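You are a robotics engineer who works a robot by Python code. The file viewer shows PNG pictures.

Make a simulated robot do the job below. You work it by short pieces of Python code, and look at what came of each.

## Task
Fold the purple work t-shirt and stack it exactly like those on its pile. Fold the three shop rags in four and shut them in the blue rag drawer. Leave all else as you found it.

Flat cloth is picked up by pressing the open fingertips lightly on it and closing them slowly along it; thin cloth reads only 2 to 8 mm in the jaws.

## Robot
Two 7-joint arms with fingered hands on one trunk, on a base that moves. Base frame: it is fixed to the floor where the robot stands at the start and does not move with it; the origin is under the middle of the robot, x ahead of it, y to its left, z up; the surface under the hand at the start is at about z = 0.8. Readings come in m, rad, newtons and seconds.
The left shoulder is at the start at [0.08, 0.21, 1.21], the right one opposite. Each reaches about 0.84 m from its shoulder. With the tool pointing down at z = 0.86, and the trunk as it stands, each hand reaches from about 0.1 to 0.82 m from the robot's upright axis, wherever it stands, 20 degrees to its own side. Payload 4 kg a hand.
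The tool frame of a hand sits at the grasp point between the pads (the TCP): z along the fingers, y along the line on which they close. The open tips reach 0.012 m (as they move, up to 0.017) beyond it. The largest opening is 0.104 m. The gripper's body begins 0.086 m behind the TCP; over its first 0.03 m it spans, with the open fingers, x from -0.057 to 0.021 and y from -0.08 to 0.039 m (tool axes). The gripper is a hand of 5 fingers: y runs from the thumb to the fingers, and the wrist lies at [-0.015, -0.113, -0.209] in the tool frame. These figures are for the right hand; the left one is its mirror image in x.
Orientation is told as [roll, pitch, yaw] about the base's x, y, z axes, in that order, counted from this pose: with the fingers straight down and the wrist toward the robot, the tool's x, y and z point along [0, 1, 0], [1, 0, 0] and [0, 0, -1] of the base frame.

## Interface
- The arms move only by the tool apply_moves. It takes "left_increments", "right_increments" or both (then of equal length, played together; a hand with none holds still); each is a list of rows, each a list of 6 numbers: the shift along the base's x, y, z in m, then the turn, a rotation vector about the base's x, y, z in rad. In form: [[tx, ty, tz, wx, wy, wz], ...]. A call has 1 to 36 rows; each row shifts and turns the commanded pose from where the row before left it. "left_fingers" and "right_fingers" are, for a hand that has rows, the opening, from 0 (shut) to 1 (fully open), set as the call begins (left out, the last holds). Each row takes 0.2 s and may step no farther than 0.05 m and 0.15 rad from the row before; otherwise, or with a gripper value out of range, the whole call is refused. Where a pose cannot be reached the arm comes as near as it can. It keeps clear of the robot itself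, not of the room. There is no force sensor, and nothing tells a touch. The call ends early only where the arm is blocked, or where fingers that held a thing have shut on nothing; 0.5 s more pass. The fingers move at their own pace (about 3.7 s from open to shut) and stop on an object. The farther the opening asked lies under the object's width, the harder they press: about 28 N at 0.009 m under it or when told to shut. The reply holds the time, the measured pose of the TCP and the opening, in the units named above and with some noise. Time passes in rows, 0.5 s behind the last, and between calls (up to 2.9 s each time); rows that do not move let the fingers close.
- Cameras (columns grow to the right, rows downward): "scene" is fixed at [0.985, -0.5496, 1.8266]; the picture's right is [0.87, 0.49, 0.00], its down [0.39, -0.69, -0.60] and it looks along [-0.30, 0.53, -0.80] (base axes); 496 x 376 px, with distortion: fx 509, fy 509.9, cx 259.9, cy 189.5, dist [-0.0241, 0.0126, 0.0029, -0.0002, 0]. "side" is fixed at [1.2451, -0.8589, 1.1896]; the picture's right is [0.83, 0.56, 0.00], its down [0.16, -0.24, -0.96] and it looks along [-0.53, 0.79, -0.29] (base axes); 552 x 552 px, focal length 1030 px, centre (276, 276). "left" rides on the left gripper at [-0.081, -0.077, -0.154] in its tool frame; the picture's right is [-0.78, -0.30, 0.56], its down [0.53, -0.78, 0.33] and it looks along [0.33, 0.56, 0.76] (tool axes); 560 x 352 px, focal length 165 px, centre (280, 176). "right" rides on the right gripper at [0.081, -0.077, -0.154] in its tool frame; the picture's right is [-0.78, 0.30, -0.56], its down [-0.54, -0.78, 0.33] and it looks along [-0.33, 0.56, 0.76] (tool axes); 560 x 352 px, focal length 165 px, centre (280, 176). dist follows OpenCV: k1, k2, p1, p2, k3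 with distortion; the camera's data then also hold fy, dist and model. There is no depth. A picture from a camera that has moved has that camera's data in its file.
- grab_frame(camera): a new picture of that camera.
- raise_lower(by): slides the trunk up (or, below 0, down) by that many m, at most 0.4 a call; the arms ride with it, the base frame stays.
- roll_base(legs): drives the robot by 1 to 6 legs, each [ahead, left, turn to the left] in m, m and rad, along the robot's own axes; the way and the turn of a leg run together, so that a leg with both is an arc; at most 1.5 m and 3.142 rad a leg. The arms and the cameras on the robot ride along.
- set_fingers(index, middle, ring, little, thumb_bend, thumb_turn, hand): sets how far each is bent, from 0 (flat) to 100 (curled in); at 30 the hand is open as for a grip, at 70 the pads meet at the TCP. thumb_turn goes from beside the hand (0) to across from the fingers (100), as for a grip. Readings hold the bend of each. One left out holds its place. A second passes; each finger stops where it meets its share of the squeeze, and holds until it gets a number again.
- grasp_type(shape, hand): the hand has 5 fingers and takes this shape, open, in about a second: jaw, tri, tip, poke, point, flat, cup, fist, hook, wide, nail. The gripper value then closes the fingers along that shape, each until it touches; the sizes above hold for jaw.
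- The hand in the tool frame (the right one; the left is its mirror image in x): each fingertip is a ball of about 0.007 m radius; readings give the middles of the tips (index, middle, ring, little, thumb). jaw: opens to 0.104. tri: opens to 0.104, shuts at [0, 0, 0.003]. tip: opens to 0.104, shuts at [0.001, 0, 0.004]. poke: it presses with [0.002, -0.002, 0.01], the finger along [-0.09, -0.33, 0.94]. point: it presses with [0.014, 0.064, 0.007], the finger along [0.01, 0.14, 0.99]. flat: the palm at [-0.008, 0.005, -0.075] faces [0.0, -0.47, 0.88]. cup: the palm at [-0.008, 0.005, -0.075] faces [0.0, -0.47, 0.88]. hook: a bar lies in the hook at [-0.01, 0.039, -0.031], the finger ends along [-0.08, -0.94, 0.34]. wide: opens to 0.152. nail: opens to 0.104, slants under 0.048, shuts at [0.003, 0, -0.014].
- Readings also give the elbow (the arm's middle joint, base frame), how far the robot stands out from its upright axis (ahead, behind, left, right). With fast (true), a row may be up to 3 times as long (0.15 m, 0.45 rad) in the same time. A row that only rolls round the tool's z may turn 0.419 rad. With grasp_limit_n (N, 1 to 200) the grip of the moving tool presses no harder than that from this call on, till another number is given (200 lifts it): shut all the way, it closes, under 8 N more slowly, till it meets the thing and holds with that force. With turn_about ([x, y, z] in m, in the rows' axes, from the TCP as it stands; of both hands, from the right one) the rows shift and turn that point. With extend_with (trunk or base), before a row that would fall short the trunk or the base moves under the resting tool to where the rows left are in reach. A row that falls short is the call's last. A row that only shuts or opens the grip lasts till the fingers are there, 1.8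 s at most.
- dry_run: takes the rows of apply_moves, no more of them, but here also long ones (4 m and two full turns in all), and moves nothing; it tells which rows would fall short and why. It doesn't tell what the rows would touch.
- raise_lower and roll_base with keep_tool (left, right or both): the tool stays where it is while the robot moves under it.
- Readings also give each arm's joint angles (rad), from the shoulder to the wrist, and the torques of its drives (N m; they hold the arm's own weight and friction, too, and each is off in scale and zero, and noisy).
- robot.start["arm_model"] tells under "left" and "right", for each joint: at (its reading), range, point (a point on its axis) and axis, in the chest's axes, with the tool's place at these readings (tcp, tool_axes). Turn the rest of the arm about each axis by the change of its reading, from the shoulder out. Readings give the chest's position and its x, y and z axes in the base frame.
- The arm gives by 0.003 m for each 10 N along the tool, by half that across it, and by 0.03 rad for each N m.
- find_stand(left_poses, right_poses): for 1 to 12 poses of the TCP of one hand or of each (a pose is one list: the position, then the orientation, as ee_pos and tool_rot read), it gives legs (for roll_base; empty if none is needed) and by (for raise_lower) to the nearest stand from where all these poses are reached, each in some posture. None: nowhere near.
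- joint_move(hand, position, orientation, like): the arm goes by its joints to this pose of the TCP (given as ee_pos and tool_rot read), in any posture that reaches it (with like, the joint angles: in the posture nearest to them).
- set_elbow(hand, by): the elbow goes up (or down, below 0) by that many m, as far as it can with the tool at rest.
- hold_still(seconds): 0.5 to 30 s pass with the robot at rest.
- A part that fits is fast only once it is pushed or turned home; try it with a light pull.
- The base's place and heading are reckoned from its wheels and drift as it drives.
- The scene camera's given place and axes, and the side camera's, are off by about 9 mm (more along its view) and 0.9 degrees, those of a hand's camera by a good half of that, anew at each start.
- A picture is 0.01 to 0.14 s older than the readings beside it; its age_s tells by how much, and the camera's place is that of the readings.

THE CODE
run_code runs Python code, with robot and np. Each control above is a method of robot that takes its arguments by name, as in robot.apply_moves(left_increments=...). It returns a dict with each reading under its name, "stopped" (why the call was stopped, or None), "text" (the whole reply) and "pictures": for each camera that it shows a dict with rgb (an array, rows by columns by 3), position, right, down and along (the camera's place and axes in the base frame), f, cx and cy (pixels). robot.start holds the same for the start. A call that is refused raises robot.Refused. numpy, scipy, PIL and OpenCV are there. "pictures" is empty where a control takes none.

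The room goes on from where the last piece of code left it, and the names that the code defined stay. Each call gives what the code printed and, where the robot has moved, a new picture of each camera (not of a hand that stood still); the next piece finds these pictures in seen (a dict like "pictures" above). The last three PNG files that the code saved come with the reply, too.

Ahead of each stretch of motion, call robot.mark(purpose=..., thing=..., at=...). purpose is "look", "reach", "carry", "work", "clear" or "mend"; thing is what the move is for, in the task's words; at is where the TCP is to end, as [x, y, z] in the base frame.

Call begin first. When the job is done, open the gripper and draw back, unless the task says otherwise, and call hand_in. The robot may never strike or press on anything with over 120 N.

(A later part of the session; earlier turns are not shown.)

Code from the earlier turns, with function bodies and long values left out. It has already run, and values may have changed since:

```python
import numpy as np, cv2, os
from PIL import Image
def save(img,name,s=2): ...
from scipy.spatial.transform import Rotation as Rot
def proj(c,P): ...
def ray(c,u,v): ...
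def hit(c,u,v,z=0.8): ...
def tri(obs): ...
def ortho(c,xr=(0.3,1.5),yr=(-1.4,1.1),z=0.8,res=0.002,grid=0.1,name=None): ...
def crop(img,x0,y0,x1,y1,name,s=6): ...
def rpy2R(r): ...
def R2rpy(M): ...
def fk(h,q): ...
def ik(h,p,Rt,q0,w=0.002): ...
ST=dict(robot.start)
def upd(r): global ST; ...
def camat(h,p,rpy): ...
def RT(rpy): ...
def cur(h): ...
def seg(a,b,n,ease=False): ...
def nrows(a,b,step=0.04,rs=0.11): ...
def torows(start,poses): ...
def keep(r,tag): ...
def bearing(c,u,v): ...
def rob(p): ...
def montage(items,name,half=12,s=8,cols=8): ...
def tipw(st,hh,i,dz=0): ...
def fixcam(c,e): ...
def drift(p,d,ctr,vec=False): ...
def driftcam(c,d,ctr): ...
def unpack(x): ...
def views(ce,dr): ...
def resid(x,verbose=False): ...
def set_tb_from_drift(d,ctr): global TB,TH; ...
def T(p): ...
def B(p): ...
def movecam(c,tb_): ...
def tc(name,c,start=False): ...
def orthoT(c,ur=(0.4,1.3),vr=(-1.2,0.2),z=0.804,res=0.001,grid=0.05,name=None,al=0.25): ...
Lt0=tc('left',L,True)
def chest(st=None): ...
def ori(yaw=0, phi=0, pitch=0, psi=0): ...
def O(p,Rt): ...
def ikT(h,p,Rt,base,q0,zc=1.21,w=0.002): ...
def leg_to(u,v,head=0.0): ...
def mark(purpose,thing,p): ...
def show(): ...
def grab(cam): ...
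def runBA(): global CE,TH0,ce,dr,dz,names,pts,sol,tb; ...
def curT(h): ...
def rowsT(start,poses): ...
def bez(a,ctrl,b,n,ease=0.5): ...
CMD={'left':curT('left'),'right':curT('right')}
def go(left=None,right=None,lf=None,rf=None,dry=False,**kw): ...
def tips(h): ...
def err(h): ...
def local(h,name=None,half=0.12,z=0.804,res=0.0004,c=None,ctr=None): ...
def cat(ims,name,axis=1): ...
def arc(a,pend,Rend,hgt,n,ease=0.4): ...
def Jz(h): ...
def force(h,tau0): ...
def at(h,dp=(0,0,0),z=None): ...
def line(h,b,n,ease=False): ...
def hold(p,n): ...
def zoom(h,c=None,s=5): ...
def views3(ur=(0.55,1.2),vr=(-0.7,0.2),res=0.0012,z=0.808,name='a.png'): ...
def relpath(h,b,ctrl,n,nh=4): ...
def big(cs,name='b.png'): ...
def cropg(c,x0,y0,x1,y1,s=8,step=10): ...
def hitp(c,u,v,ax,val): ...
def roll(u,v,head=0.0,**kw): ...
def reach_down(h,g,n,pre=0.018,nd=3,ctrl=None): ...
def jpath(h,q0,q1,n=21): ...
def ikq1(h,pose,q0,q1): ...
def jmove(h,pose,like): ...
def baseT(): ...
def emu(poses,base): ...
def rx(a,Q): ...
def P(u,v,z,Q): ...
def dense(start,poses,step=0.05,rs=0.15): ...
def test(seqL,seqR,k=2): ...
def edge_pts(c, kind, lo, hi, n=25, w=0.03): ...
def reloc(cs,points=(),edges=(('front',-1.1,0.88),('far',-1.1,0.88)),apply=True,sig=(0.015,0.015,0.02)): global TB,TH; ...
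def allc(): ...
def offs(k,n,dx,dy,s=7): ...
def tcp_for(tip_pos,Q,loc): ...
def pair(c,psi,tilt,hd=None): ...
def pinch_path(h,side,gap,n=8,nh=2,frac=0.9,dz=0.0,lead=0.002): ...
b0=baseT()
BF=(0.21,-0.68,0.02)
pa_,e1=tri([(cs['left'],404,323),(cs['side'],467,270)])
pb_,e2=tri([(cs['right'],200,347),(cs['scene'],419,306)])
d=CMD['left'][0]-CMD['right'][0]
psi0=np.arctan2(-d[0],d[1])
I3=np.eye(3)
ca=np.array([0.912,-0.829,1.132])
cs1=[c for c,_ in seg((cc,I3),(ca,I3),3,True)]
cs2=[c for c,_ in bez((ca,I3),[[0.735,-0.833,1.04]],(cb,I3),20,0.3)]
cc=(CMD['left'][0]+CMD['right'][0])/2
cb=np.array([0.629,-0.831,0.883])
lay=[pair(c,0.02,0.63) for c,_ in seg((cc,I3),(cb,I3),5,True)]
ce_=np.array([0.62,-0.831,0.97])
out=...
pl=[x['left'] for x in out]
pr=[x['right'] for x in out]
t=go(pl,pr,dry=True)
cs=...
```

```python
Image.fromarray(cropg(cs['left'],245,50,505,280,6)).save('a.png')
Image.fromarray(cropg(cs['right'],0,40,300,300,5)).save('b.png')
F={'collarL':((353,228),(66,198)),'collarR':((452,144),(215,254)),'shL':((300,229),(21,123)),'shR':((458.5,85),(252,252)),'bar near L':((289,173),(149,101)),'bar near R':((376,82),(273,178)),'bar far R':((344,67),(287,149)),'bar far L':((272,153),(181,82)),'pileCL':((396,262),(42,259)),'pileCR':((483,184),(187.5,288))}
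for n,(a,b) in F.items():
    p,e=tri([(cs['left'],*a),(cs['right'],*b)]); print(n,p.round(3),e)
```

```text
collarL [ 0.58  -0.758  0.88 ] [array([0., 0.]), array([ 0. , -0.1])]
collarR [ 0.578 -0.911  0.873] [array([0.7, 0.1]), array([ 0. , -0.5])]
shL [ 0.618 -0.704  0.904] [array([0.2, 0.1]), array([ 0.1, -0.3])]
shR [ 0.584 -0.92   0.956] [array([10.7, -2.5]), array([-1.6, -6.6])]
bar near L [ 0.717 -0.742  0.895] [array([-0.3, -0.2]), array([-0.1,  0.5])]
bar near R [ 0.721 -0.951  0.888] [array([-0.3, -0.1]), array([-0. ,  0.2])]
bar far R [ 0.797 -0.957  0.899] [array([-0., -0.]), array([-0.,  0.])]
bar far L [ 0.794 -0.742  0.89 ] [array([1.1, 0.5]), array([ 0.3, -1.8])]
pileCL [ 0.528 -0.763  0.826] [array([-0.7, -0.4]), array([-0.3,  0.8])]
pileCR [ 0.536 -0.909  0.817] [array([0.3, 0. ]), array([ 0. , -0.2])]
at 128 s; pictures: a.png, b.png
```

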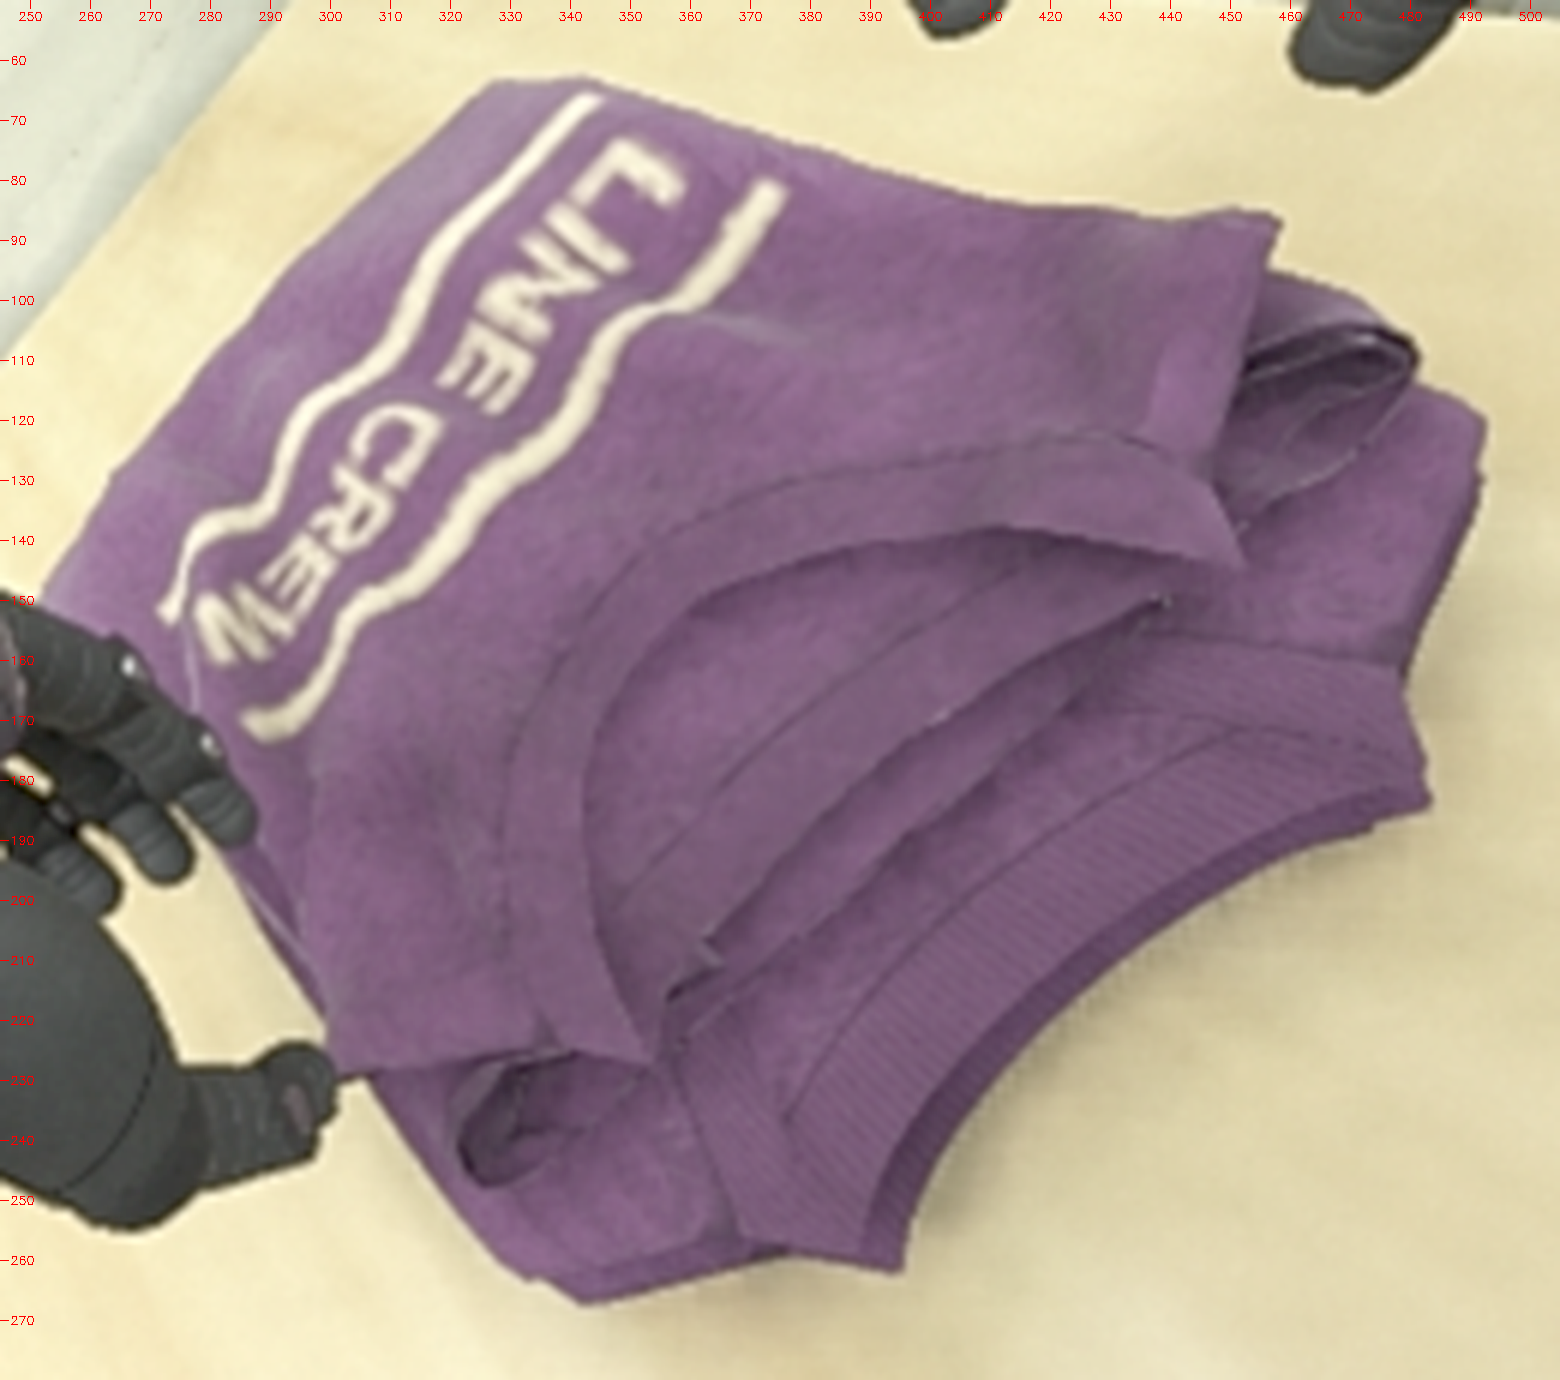

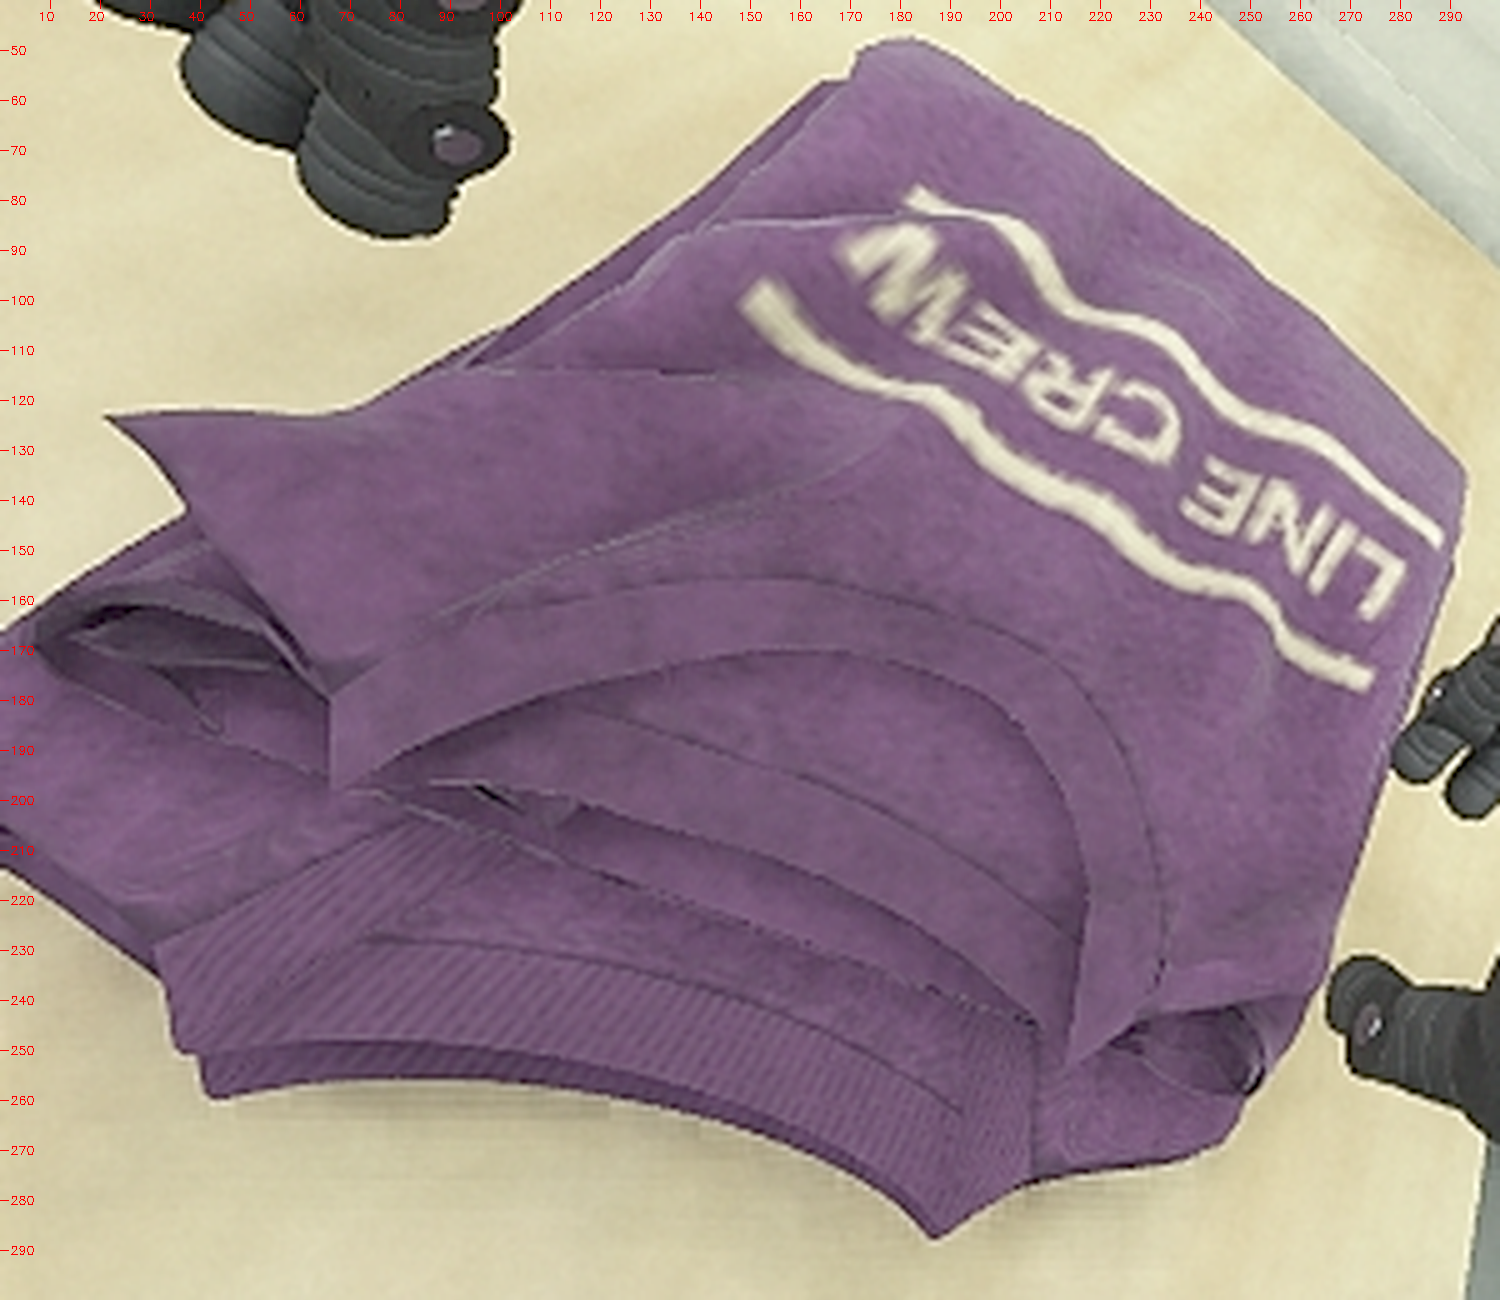

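```python
g=pair([0.660,-0.833,0.884],0.02,0.0)
mark('reach','purple work t-shirt',g['left'][0]-[0,0,0.015])
go(reach_down('left',g['left'],5,pre=0.025,nd=3,ctrl=[[0.66,-0.727,0.95]]),reach_down('right',g['right'],5,pre=0.025,nd=3,ctrl=[[0.66,-0.94,0.95]]))
tau0={h:np.array(ST[h+'_joint torques']) for h in CMD}; e0={h:err(h)[0][2] for h in CMD}; print(e0)
done={'left':False,'right':False}
for k,dz_ in enumerate([0.012,0.005,0.004,0.003,0.003]):
    go(*[None if done[h] else line(h,at(h,(0,0,-dz_)),2) for h in('left','right')])
    for h in CMD:
        F=force(h,tau0[h]); print(k,h,CMD[h][0][2].round(4),err(h)[0],F,tips(h)[[0,1,4],2].round(4))
        if F[1]>2.0 or err(h)[0][2]>2.2: done[h]=True
    if all(done.values()): break
show(); cs=allc(); big(cs)
```

```text
{'left': np.float64(0.3), 'right': np.float64(0.4)}
0 left 0.872 [-0.  -0.2  1.3] (array([ 0.3, -0.6,  0.9]), 1.2) [0.8686 0.8699 0.8695]
0 right 0.872 [-0.1  0.   1.4] (array([0.9, 0.5, 0.2]), 0.3) [0.8693 0.8688 0.8705]
1 left 0.867 [-0.  -0.4  1.8] (array([ 0.3, -0.6,  2.5]), 2.8) [0.8642 0.8655 0.865 ]
1 right 0.867 [ 0.1 -0.1  2.1] (array([1.1, 0.1, 1.7]), 2.1) [0.865  0.8646 0.8662]
t 132.1 stopped None base [ 0.203 -0.677] 0.033 chest z 1.209
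left [ 0.6578 -0.7269  0.8688] rot [ 0.003 -0.005 -0.25 ] gap 0.0396 elb [ 0.36 -0.51  0.92] 
   q [-0.586, 0.391, -0.169, 1.656, -0.223, -1.456, 0.436] tau [0.56, 4.58, 0.84, 4.63, -0.16, 0.5, -0.13]
right [ 0.6622 -0.9396  0.8691] rot [ 0.    -0.002 -0.049] gap 0.0396 elb [ 0.3  -0.93  0.91] 
   q [1.117, 0.187, -0.908, 1.983, 0.199, -1.443, -0.042] tau [-0.01, 2.48, 0.63, 3.85, -0.01, 0.61, 0.08]
at 132 s; pictures: scene, right, left, side, b.png
```

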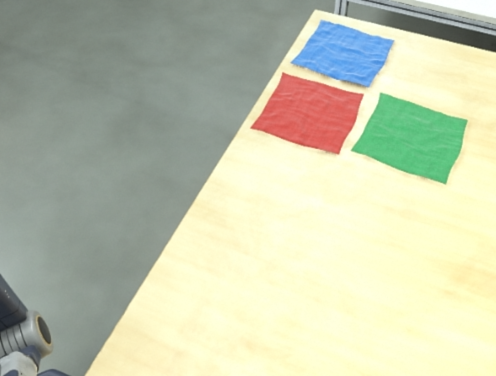

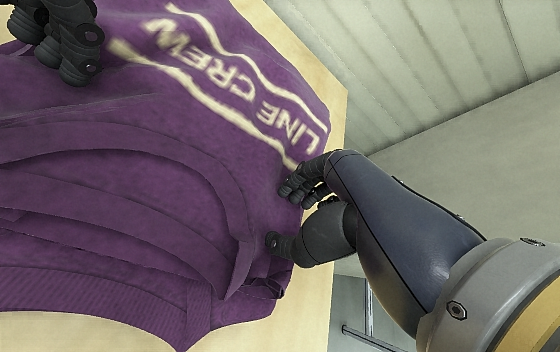

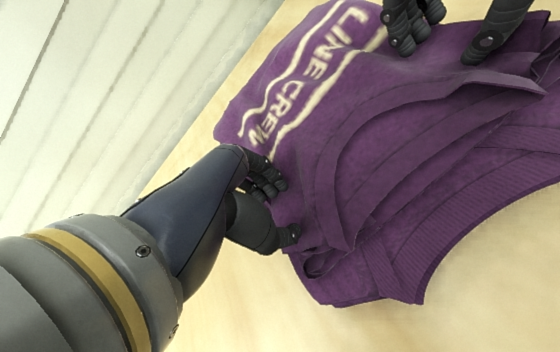

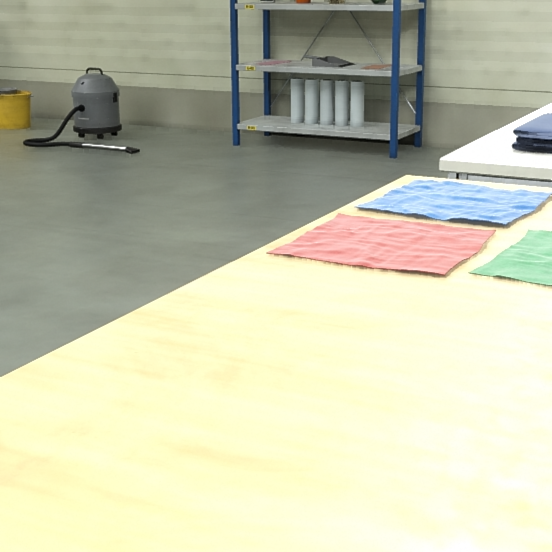

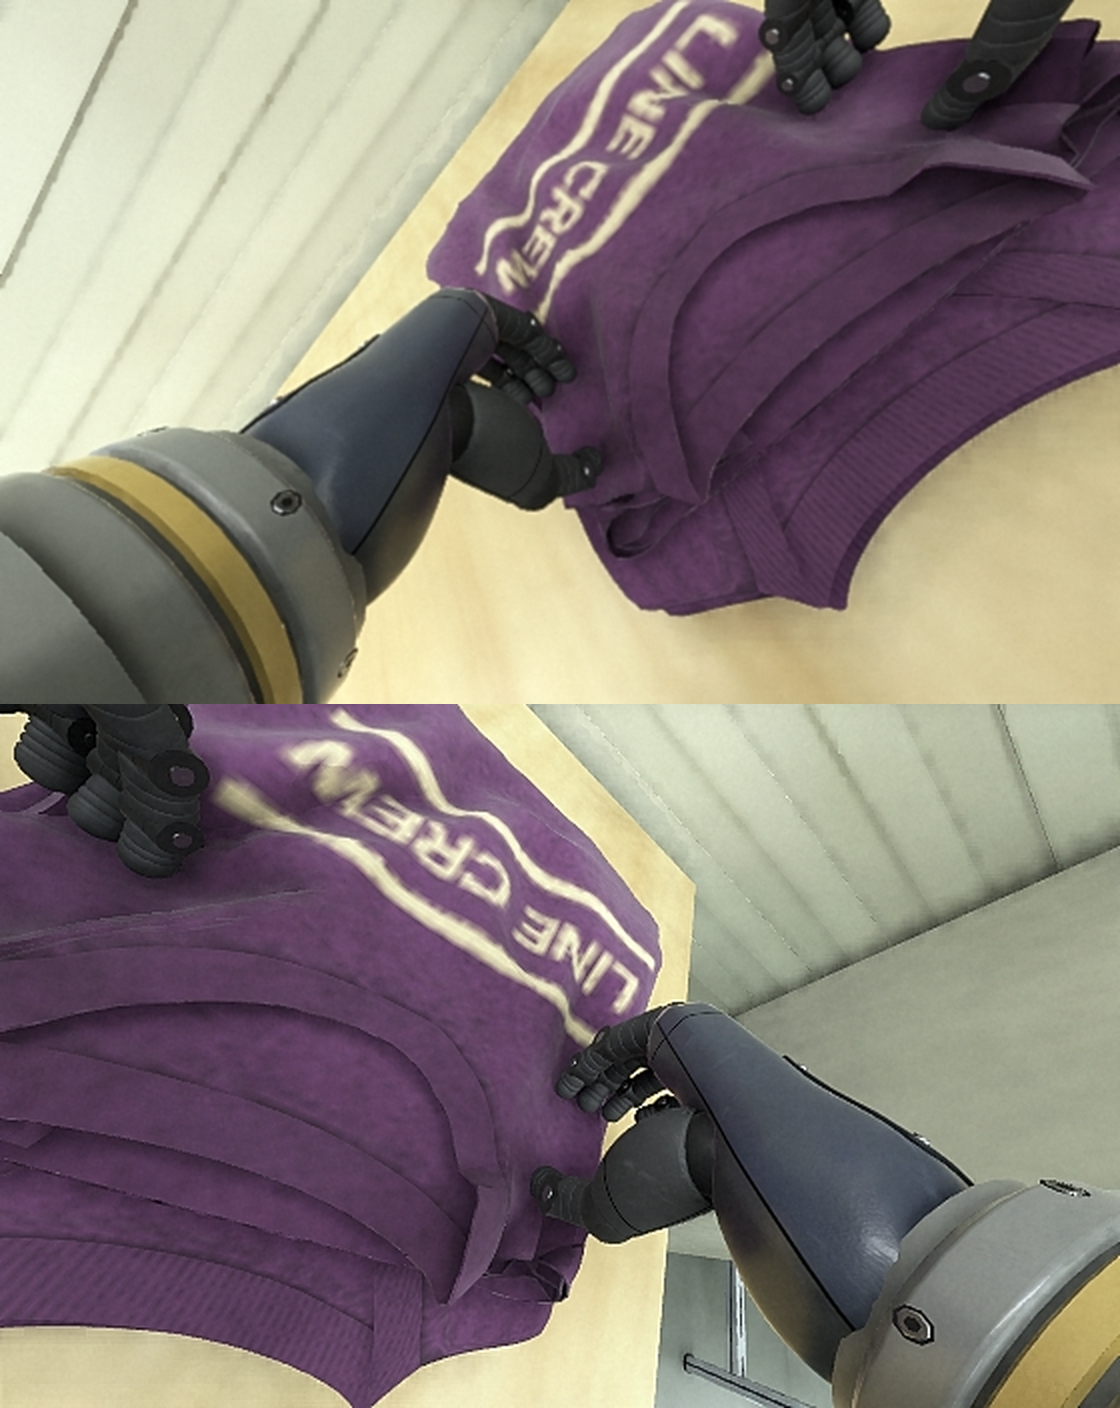

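```python
mark('work','purple work t-shirt',CMD['left'][0]+[-0.029,0,-0.002])
go(line('left',at('left',(-0.029,0,-0.002)),7,True),line('right',at('right',(-0.029,0,-0.0025)),7,True)); show()
for h in CMD: print(force(h,tau0[h]),err(h)[0])
cs=allc(); big(cs)
cat([orthoT(cs[k],(0.45,0.8),(-1.05,-0.62),z=0.855,res=0.0006) for k in('left','right')],'a.png')
```

```text
t 134.9 stopped None base [ 0.203 -0.677] 0.033 chest z 1.209
left [ 0.6292 -0.7267  0.866 ] rot [ 0.005 -0.002 -0.248] gap 0.0394 elb [ 0.34 -0.5   0.92] 
   q [-0.618, 0.325, -0.192, 1.737, -0.257, -1.485, 0.478] tau [-0.34, 5.23, 0.25, 5.99, -0.26, 0.66, -0.04]
right [ 0.6328 -0.939   0.865 ] rot [ 0.    -0.002 -0.049] gap 0.0296 elb [ 0.27 -0.88  0.91] 
   q [1.185, 0.028, -0.876, 2.072, 0.154, -1.452, -0.185] tau [-0.02, 1.65, -0.09, 4.79, 0.11, 0.67, 0.09]
(array([ 3.2, -0.6, -1.1]), 0.6) [ 0.3 -0.2  1. ]
(array([ 3.5, -1.8, -0.8]), 1.1) [-0.3  0.5  0.5]
at 135 s; pictures: scene, right, left, side, b.png, a.png
```

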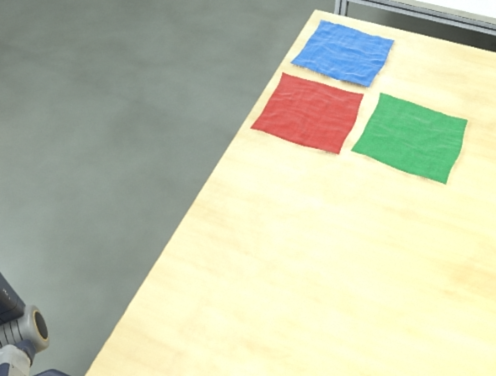

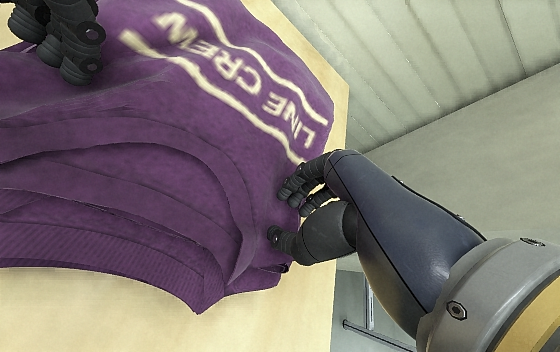

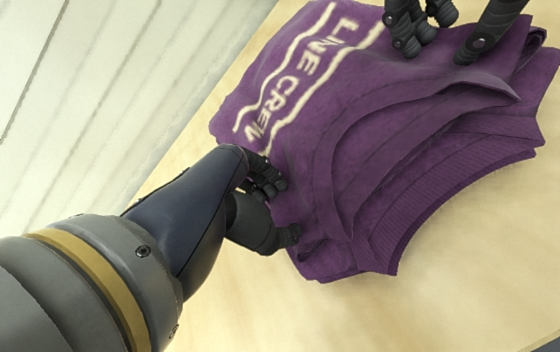

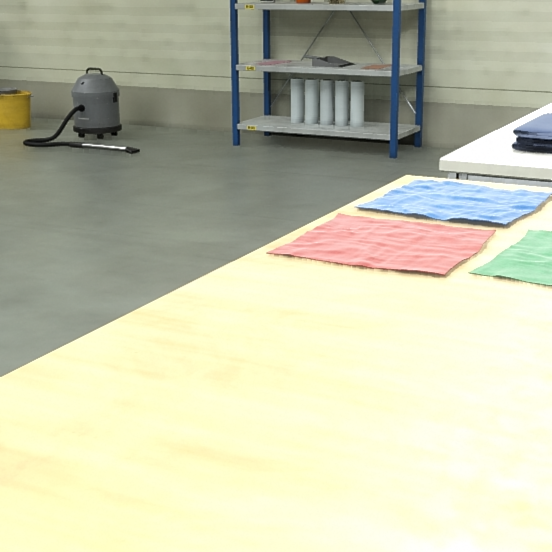

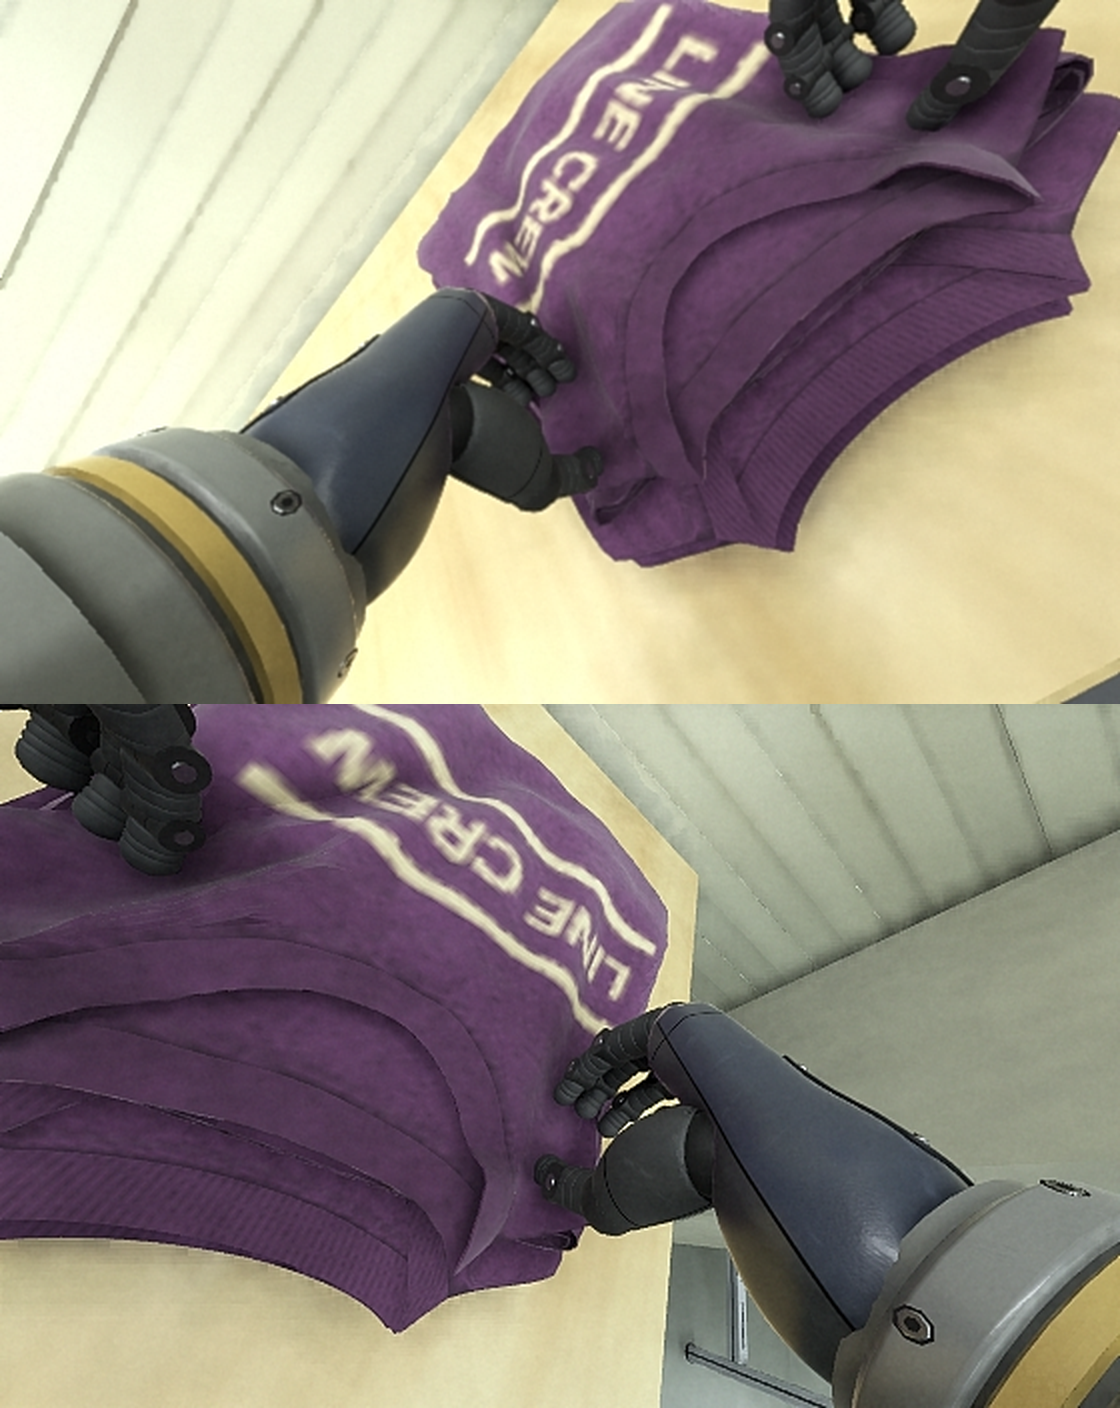

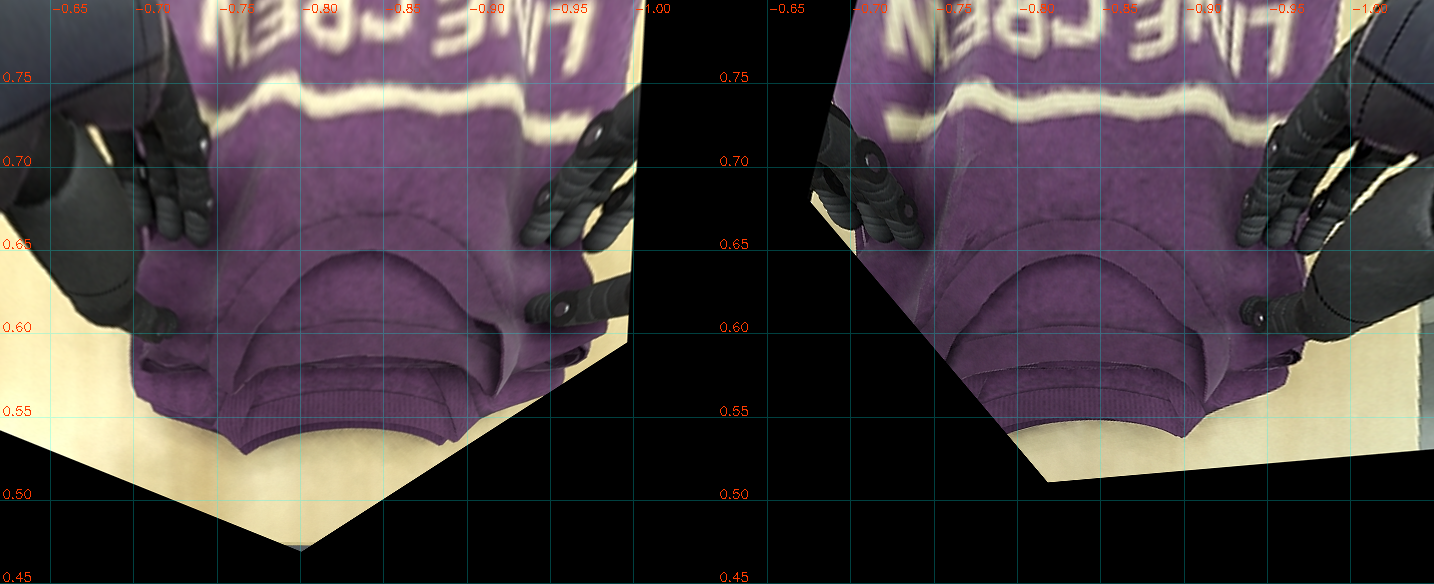

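```python
mark('work','purple work t-shirt',CMD['left'][0]+[-0.022,0,-0.004])
pth={}
for h in CMD:
    p=line(h,at(h,(-0.003,0,-0.002)),1); p+=seg(p[-1],at(h,(-0.023,0,-0.0045)),6); p+=hold(p[-1],1)
    e=(CMD[h][0]+[0.03,0,0.125],CMD[h][1]); p+=bez(p[-1],[p[-1][0]+[0,0,0.07]],e,7); pth[h]=p
go(pth['left'],pth['right']); show(); cs=allc(); big(cs)
cat([orthoT(cs[k],(0.45,1.0),(-1.1,-0.55),z=0.87,res=0.0008) for k in('left','right')],'a.png')
cat([cropg(cs['left'],245,50,505,300,4,20),cropg(cs['right'],0,40,300,300,4,20)],'c.png',0)
```

```text
t 138.7 stopped None base [ 0.203 -0.677] 0.033 chest z 1.209
left [ 0.6585 -0.727   0.9902] rot [ 0.005 -0.002 -0.248] gap 0.04 elb [ 0.42 -0.55  0.96] 
   q [-0.6, 0.675, -0.154, 1.754, -0.19, -1.829, 0.361] tau [-0.47, 7.44, 0.31, 4.65, -0.48, 1.07, 0.0]
right [ 0.6632 -0.9391  0.9893] rot [ 0.002  0.    -0.051] gap 0.0393 elb [ 0.38 -1.02  0.96] 
   q [0.941, 0.634, -0.777, 2.096, 0.466, -1.831, 0.258] tau [0.36, 5.45, 2.51, 2.91, -0.15, 0.99, 0.06]
at 139 s; pictures: scene, right, left, side, b.png, a.png
```

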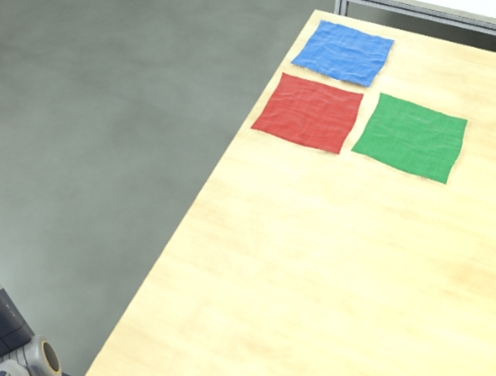

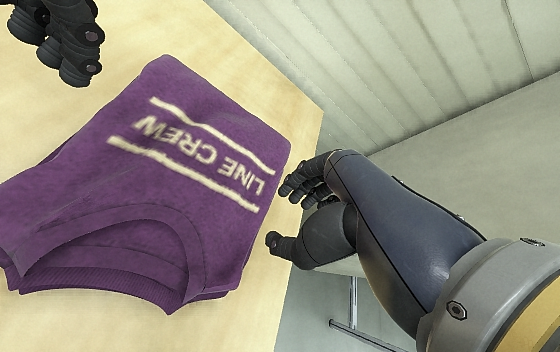

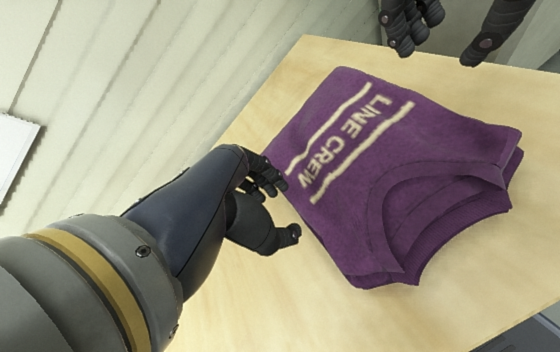

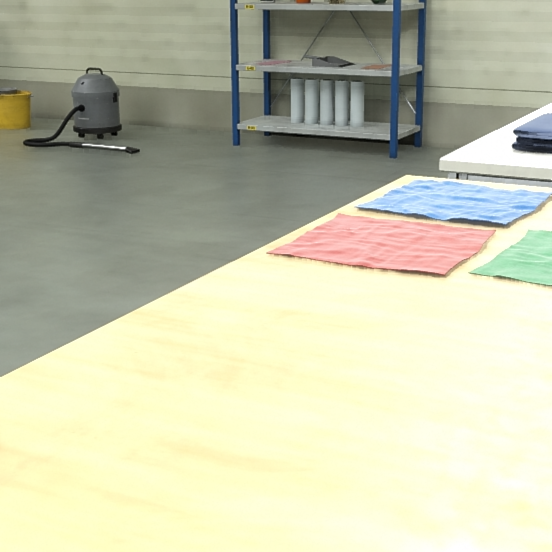

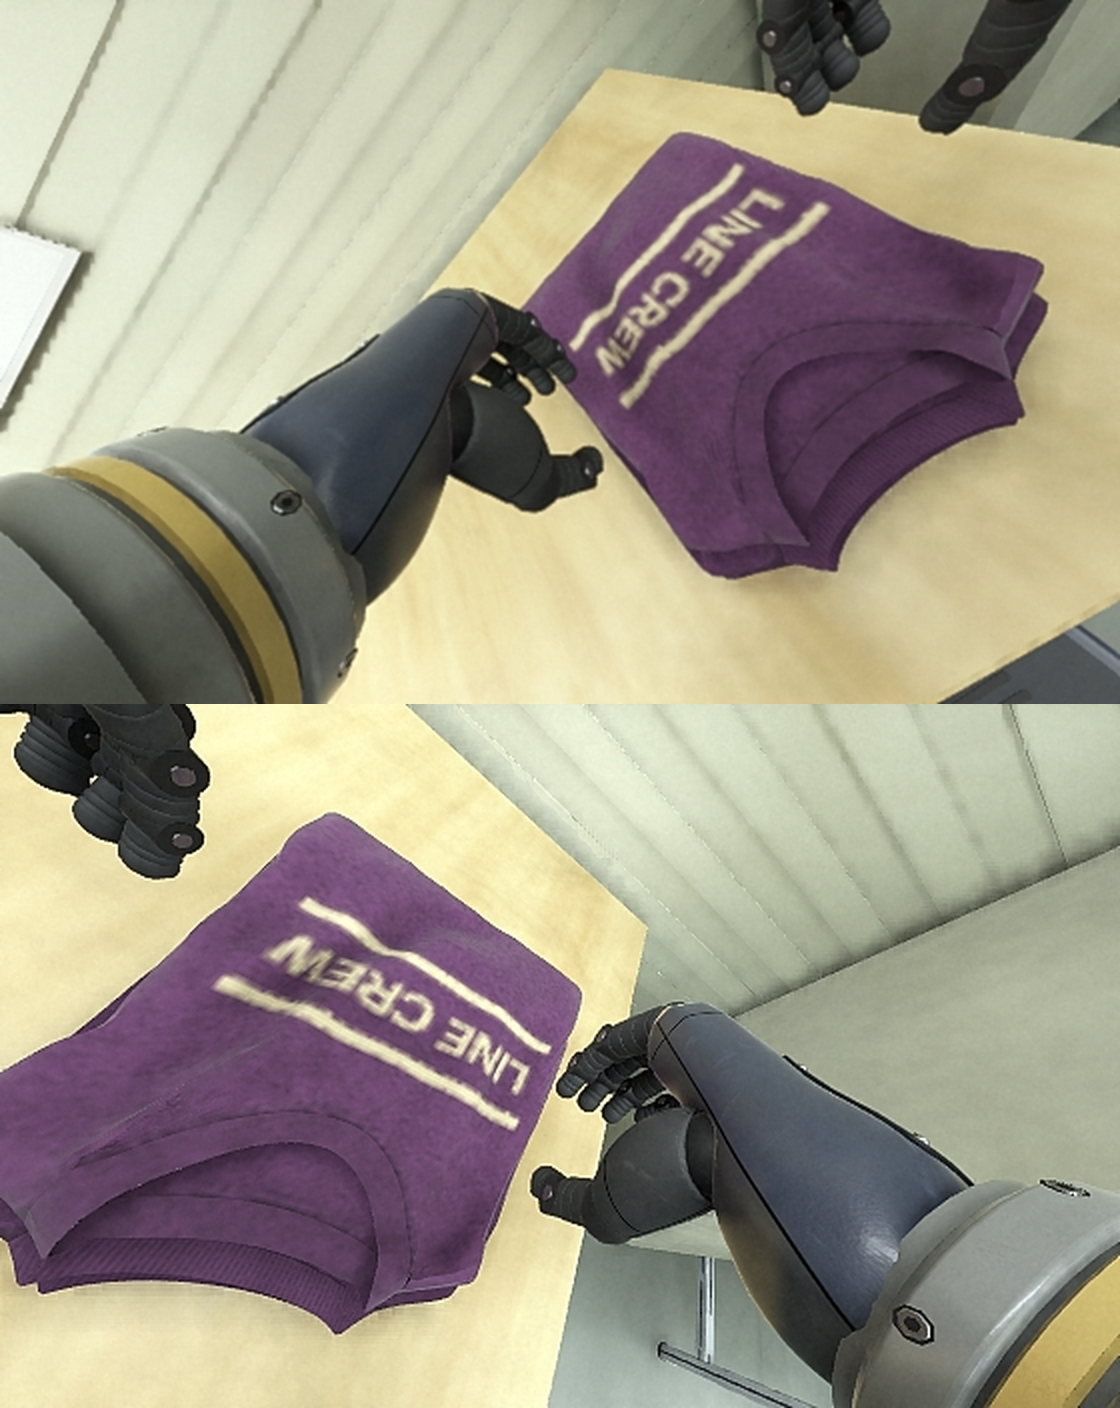

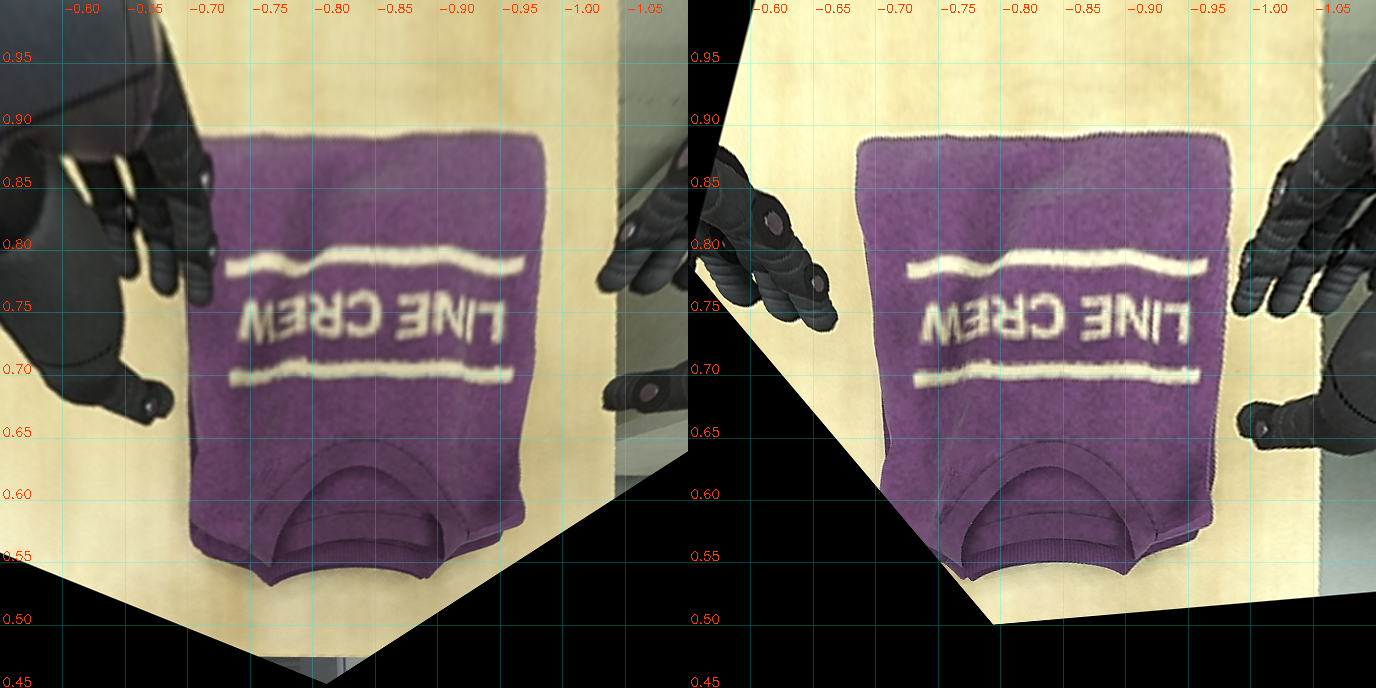

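```python
F={'collarL':((404,272),(24,277)),'collarR':((507,188),(183,308)),'bar near L':((313,204),(106,141)),'bar near R':((415,105),(257,213)),'bar far R':((369,83),(275,172)),'bar far L':((286,172),(152,97)),'shR':((522,131),(238,287))}
for n,(a,b) in F.items():
    p,e=tri([(cs['left'],*a),(cs['right'],*b)]); print(n,p.round(3),e)
SHIRT_DONE=cs
orthoT(cs['scene'],(0.42,1.1),(0.2,0.92),z=0.803,res=0.0007,name='a.png',grid=0.02,al=0.15)
for p in [(770/3,816/3),(672/3,882/3)]: print('post',[hitp(Lt0,*p,0,u).round(3) for u in(0.455,0.465,0.475)])
for p in [(780/3,865/3),(680/3,921/3)]: print('bar',[hitp(Lt0,*p,0,u).round(3) for u in(0.41,0.42,0.43)])
```

```text
collarL [ 0.546 -0.765  0.857] [array([1.1, 0.6]), array([ 0.5, -1.4])]
collarR [ 0.55  -0.91   0.867] [array([3.3, 0.3]), array([-0. , -2.1])]
bar near L [ 0.686 -0.736  0.884] [array([0.2, 0.1]), array([ 0.1, -0.3])]
bar near R [ 0.695 -0.959  0.868] [array([-0.1, -0. ]), array([-0. ,  0.1])]
bar far R [ 0.781 -0.959  0.883] [array([-0.4, -0.1]), array([-0.1,  0.3])]
bar far L [ 0.765 -0.739  0.901] [array([-0.1, -0.1]), array([-0. ,  0.2])]
shR [ 0.583 -0.971  0.868] [array([-0.6,  0. ]), array([0. , 0.3])]
post [array([0.455, 0.421, 0.748]), array([0.465, 0.454, 0.709]), array([0.475, 0.487, 0.67 ])]
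post [array([0.455, 0.568, 0.743]), array([0.465, 0.615, 0.703]), array([0.475, 0.662, 0.664])]
bar [array([0.41 , 0.394, 0.785]), array([0.42 , 0.447, 0.722]), array([0.43, 0.5 , 0.66])]
bar [array([0.41 , 0.49 , 0.806]), array([0.42 , 0.56 , 0.747]), array([0.43 , 0.63 , 0.688])]
at 139 s; pictures: a.png
```

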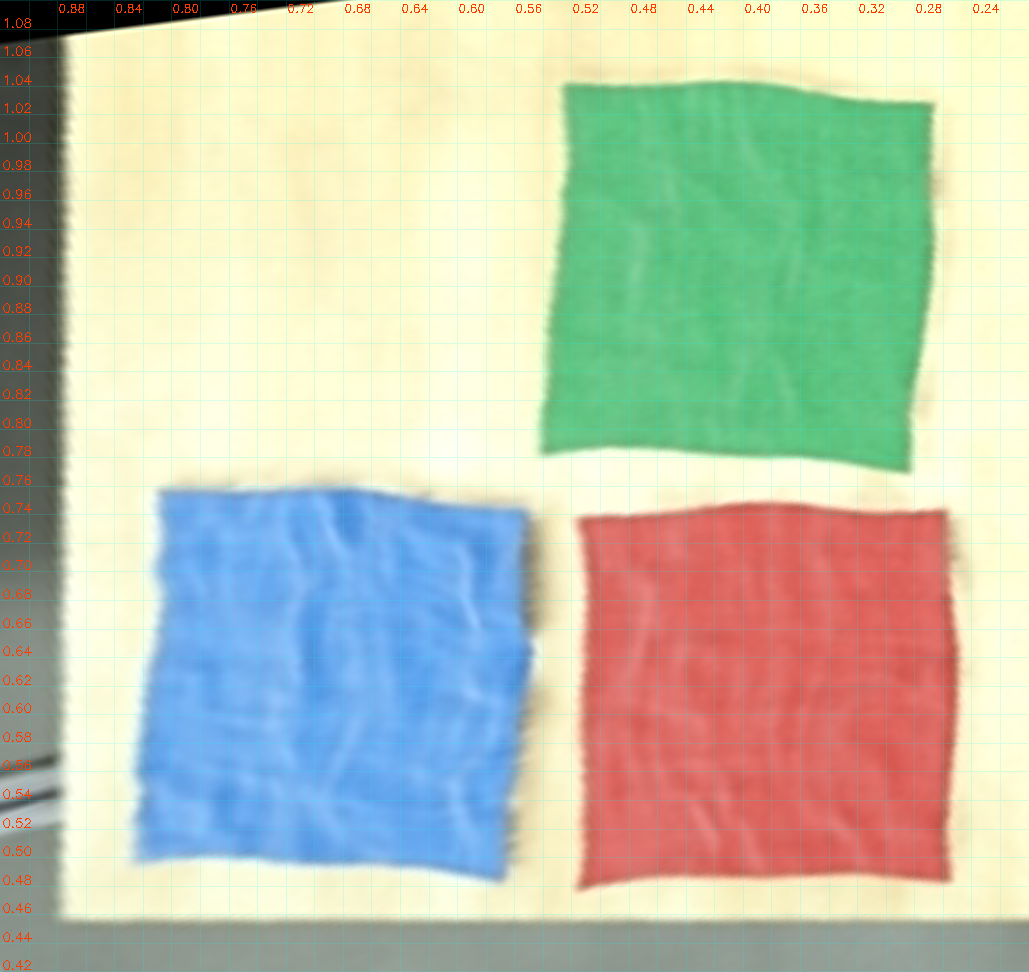

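```python
mark('reach','green shop rag',[0.79,0.32,0.99])
roll(0.335,0.44,-0.05); show(); cs=allc()
RAG={'green':dict(FL=(1.042,0.526),FR=(1.028,0.268),NL=(0.782,0.542),NR=(0.7695,0.2845)),'red':dict(FL=(0.738,0.515),FR=(0.743,0.2575),NL=(0.478,0.514),NR=(0.4835,0.2555)),'blue':dict(FL=(0.757,0.809),FR=(0.743,0.551),NL=(0.497,0.827),NR=(0.484,0.568))}
def ragmask(c,col):
    hsv=cv2.cvtColor(np.ascontiguousarray(c['rgb']).astype(np.uint8),cv2.COLOR_RGB2HSV).astype(int); H,S_,V=hsv[...,0],hsv[...,1],hsv[...,2]
    m={'green':(H>45)&(H<90)&(S_>60)&(V>35),'red':((H<10)|(H>170))&(S_>70)&(V>45),'blue':(H>95)&(H<120)&(S_>85)&(V>90)}[col]
    return m.astype(np.uint8)*255
def ragpoly(c,col,z=0.803,ur=(0.40,1.15),vr=(0.1,0.95),res=0.001):
    m=orthoT({**c,'rgb':np.dstack([ragmask(c,col)]*3)},ur,vr,z=z,res=res,grid=0)[...,0]>127
    cn,_=cv2.findContours(m.astype(np.uint8),cv2.RETR_EXTERNAL,cv2.CHAIN_APPROX_NONE)
    if not cn: return None
    k=max(cn,key=cv2.contourArea)[:,0,:].astype(float); return np.stack([ur[1]-k[:,1]*res,vr[1]-k[:,0]*res],1)
def corners(pl):
    return {n:pl[np.argmax(pl@np.array(d))].round(4) for n,d in dict(FL=(1,1),FR=(1,-1),NL=(-1,1),NR=(-1,-1)).items()}
for k in('scene','left','right'):
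    for col in RAG:
        p=ragpoly(cs[k],col)
        if p is not None: print(k,col,corners(p))
reloc(cs,edges=(('front',-1.1,0.88),('far',-1.1,0.88),('left',0.46,1.25)),apply=False)
cat([orthoT(cs[k],(0.4,1.15),(0.0,0.9),z=0.803,res=0.0012) for k in('left','right')],'a.png')
```

```text
t 144.9 stopped None base [0.355 0.413] -0.093 chest z 1.209
left [0.8023 0.3044 0.9909] rot [ 0.005 -0.002 -0.374] gap 0.04 elb [0.59 0.51 0.96] 
   q [-0.6, 0.677, -0.154, 1.752, -0.19, -1.829, 0.36] tau [-0.61, 7.28, 0.61, 4.57, -0.43, 0.96, 0.01]
right [0.7801 0.0931 0.9898] rot [ 0.002 -0.002 -0.175] gap 0.0393 elb [0.49 0.05 0.96] 
   q [0.942, 0.635, -0.775, 2.096, 0.466, -1.831, 0.257] tau [0.3, 5.43, 2.43, 3.02, -0.13, 0.88, 0.05]
scene green {'FL': array([1.039, 0.524]), 'FR': array([1.027, 0.268]), 'NL': array([0.783, 0.54 ]), 'NR': array([0.809, 0.284])}
scene red {'FL': array([0.742, 0.297]), 'FR': array([0.741, 0.259]), 'NL': array([0.52 , 0.484]), 'NR': array([0.484, 0.259])}
scene blue {'FL': array([0.636, 0.787]), 'FR': array([0.716, 0.561]), 'NL': array([0.609, 0.797]), 'NR': array([0.615, 0.557])}
left green {'FL': array([0.932, 0.508]), 'FR': array([1.031, 0.251]), 'NL': array([0.792, 0.524]), 'NR': array([0.774, 0.27 ])}
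left red {'FL': array([0.746, 0.496]), 'FR': array([0.745, 0.24 ]), 'NL': array([0.699, 0.493]), 'NR': array([0.561, 0.241])}
left blue {'FL': array([0.757, 0.596]), 'FR': array([0.75 , 0.535]), 'NL': array([0.756, 0.596]), 'NR': array([0.724, 0.537])}
right green {'FL': array([0.981, 0.507]), 'FR': array([1.033, 0.25 ]), 'NL': array([0.788, 0.388]), 'NR': array([0.773, 0.268])}
right red {'FL': array([0.754, 0.366]), 'FR': array([0.747, 0.241]), 'NL': array([0.616, 0.276]), 'NR': array([0.613, 0.234])}
edges 38 0.19 {('left', 'far'): (15, -0.06), ('right', 'far'): (22, 0.07), ('left', 'left'): (1, 0.64)} pts []
shift [-0.0037  0.0062  0.0093]
at 145 s; pictures: scene, right, left, side, a.png
```

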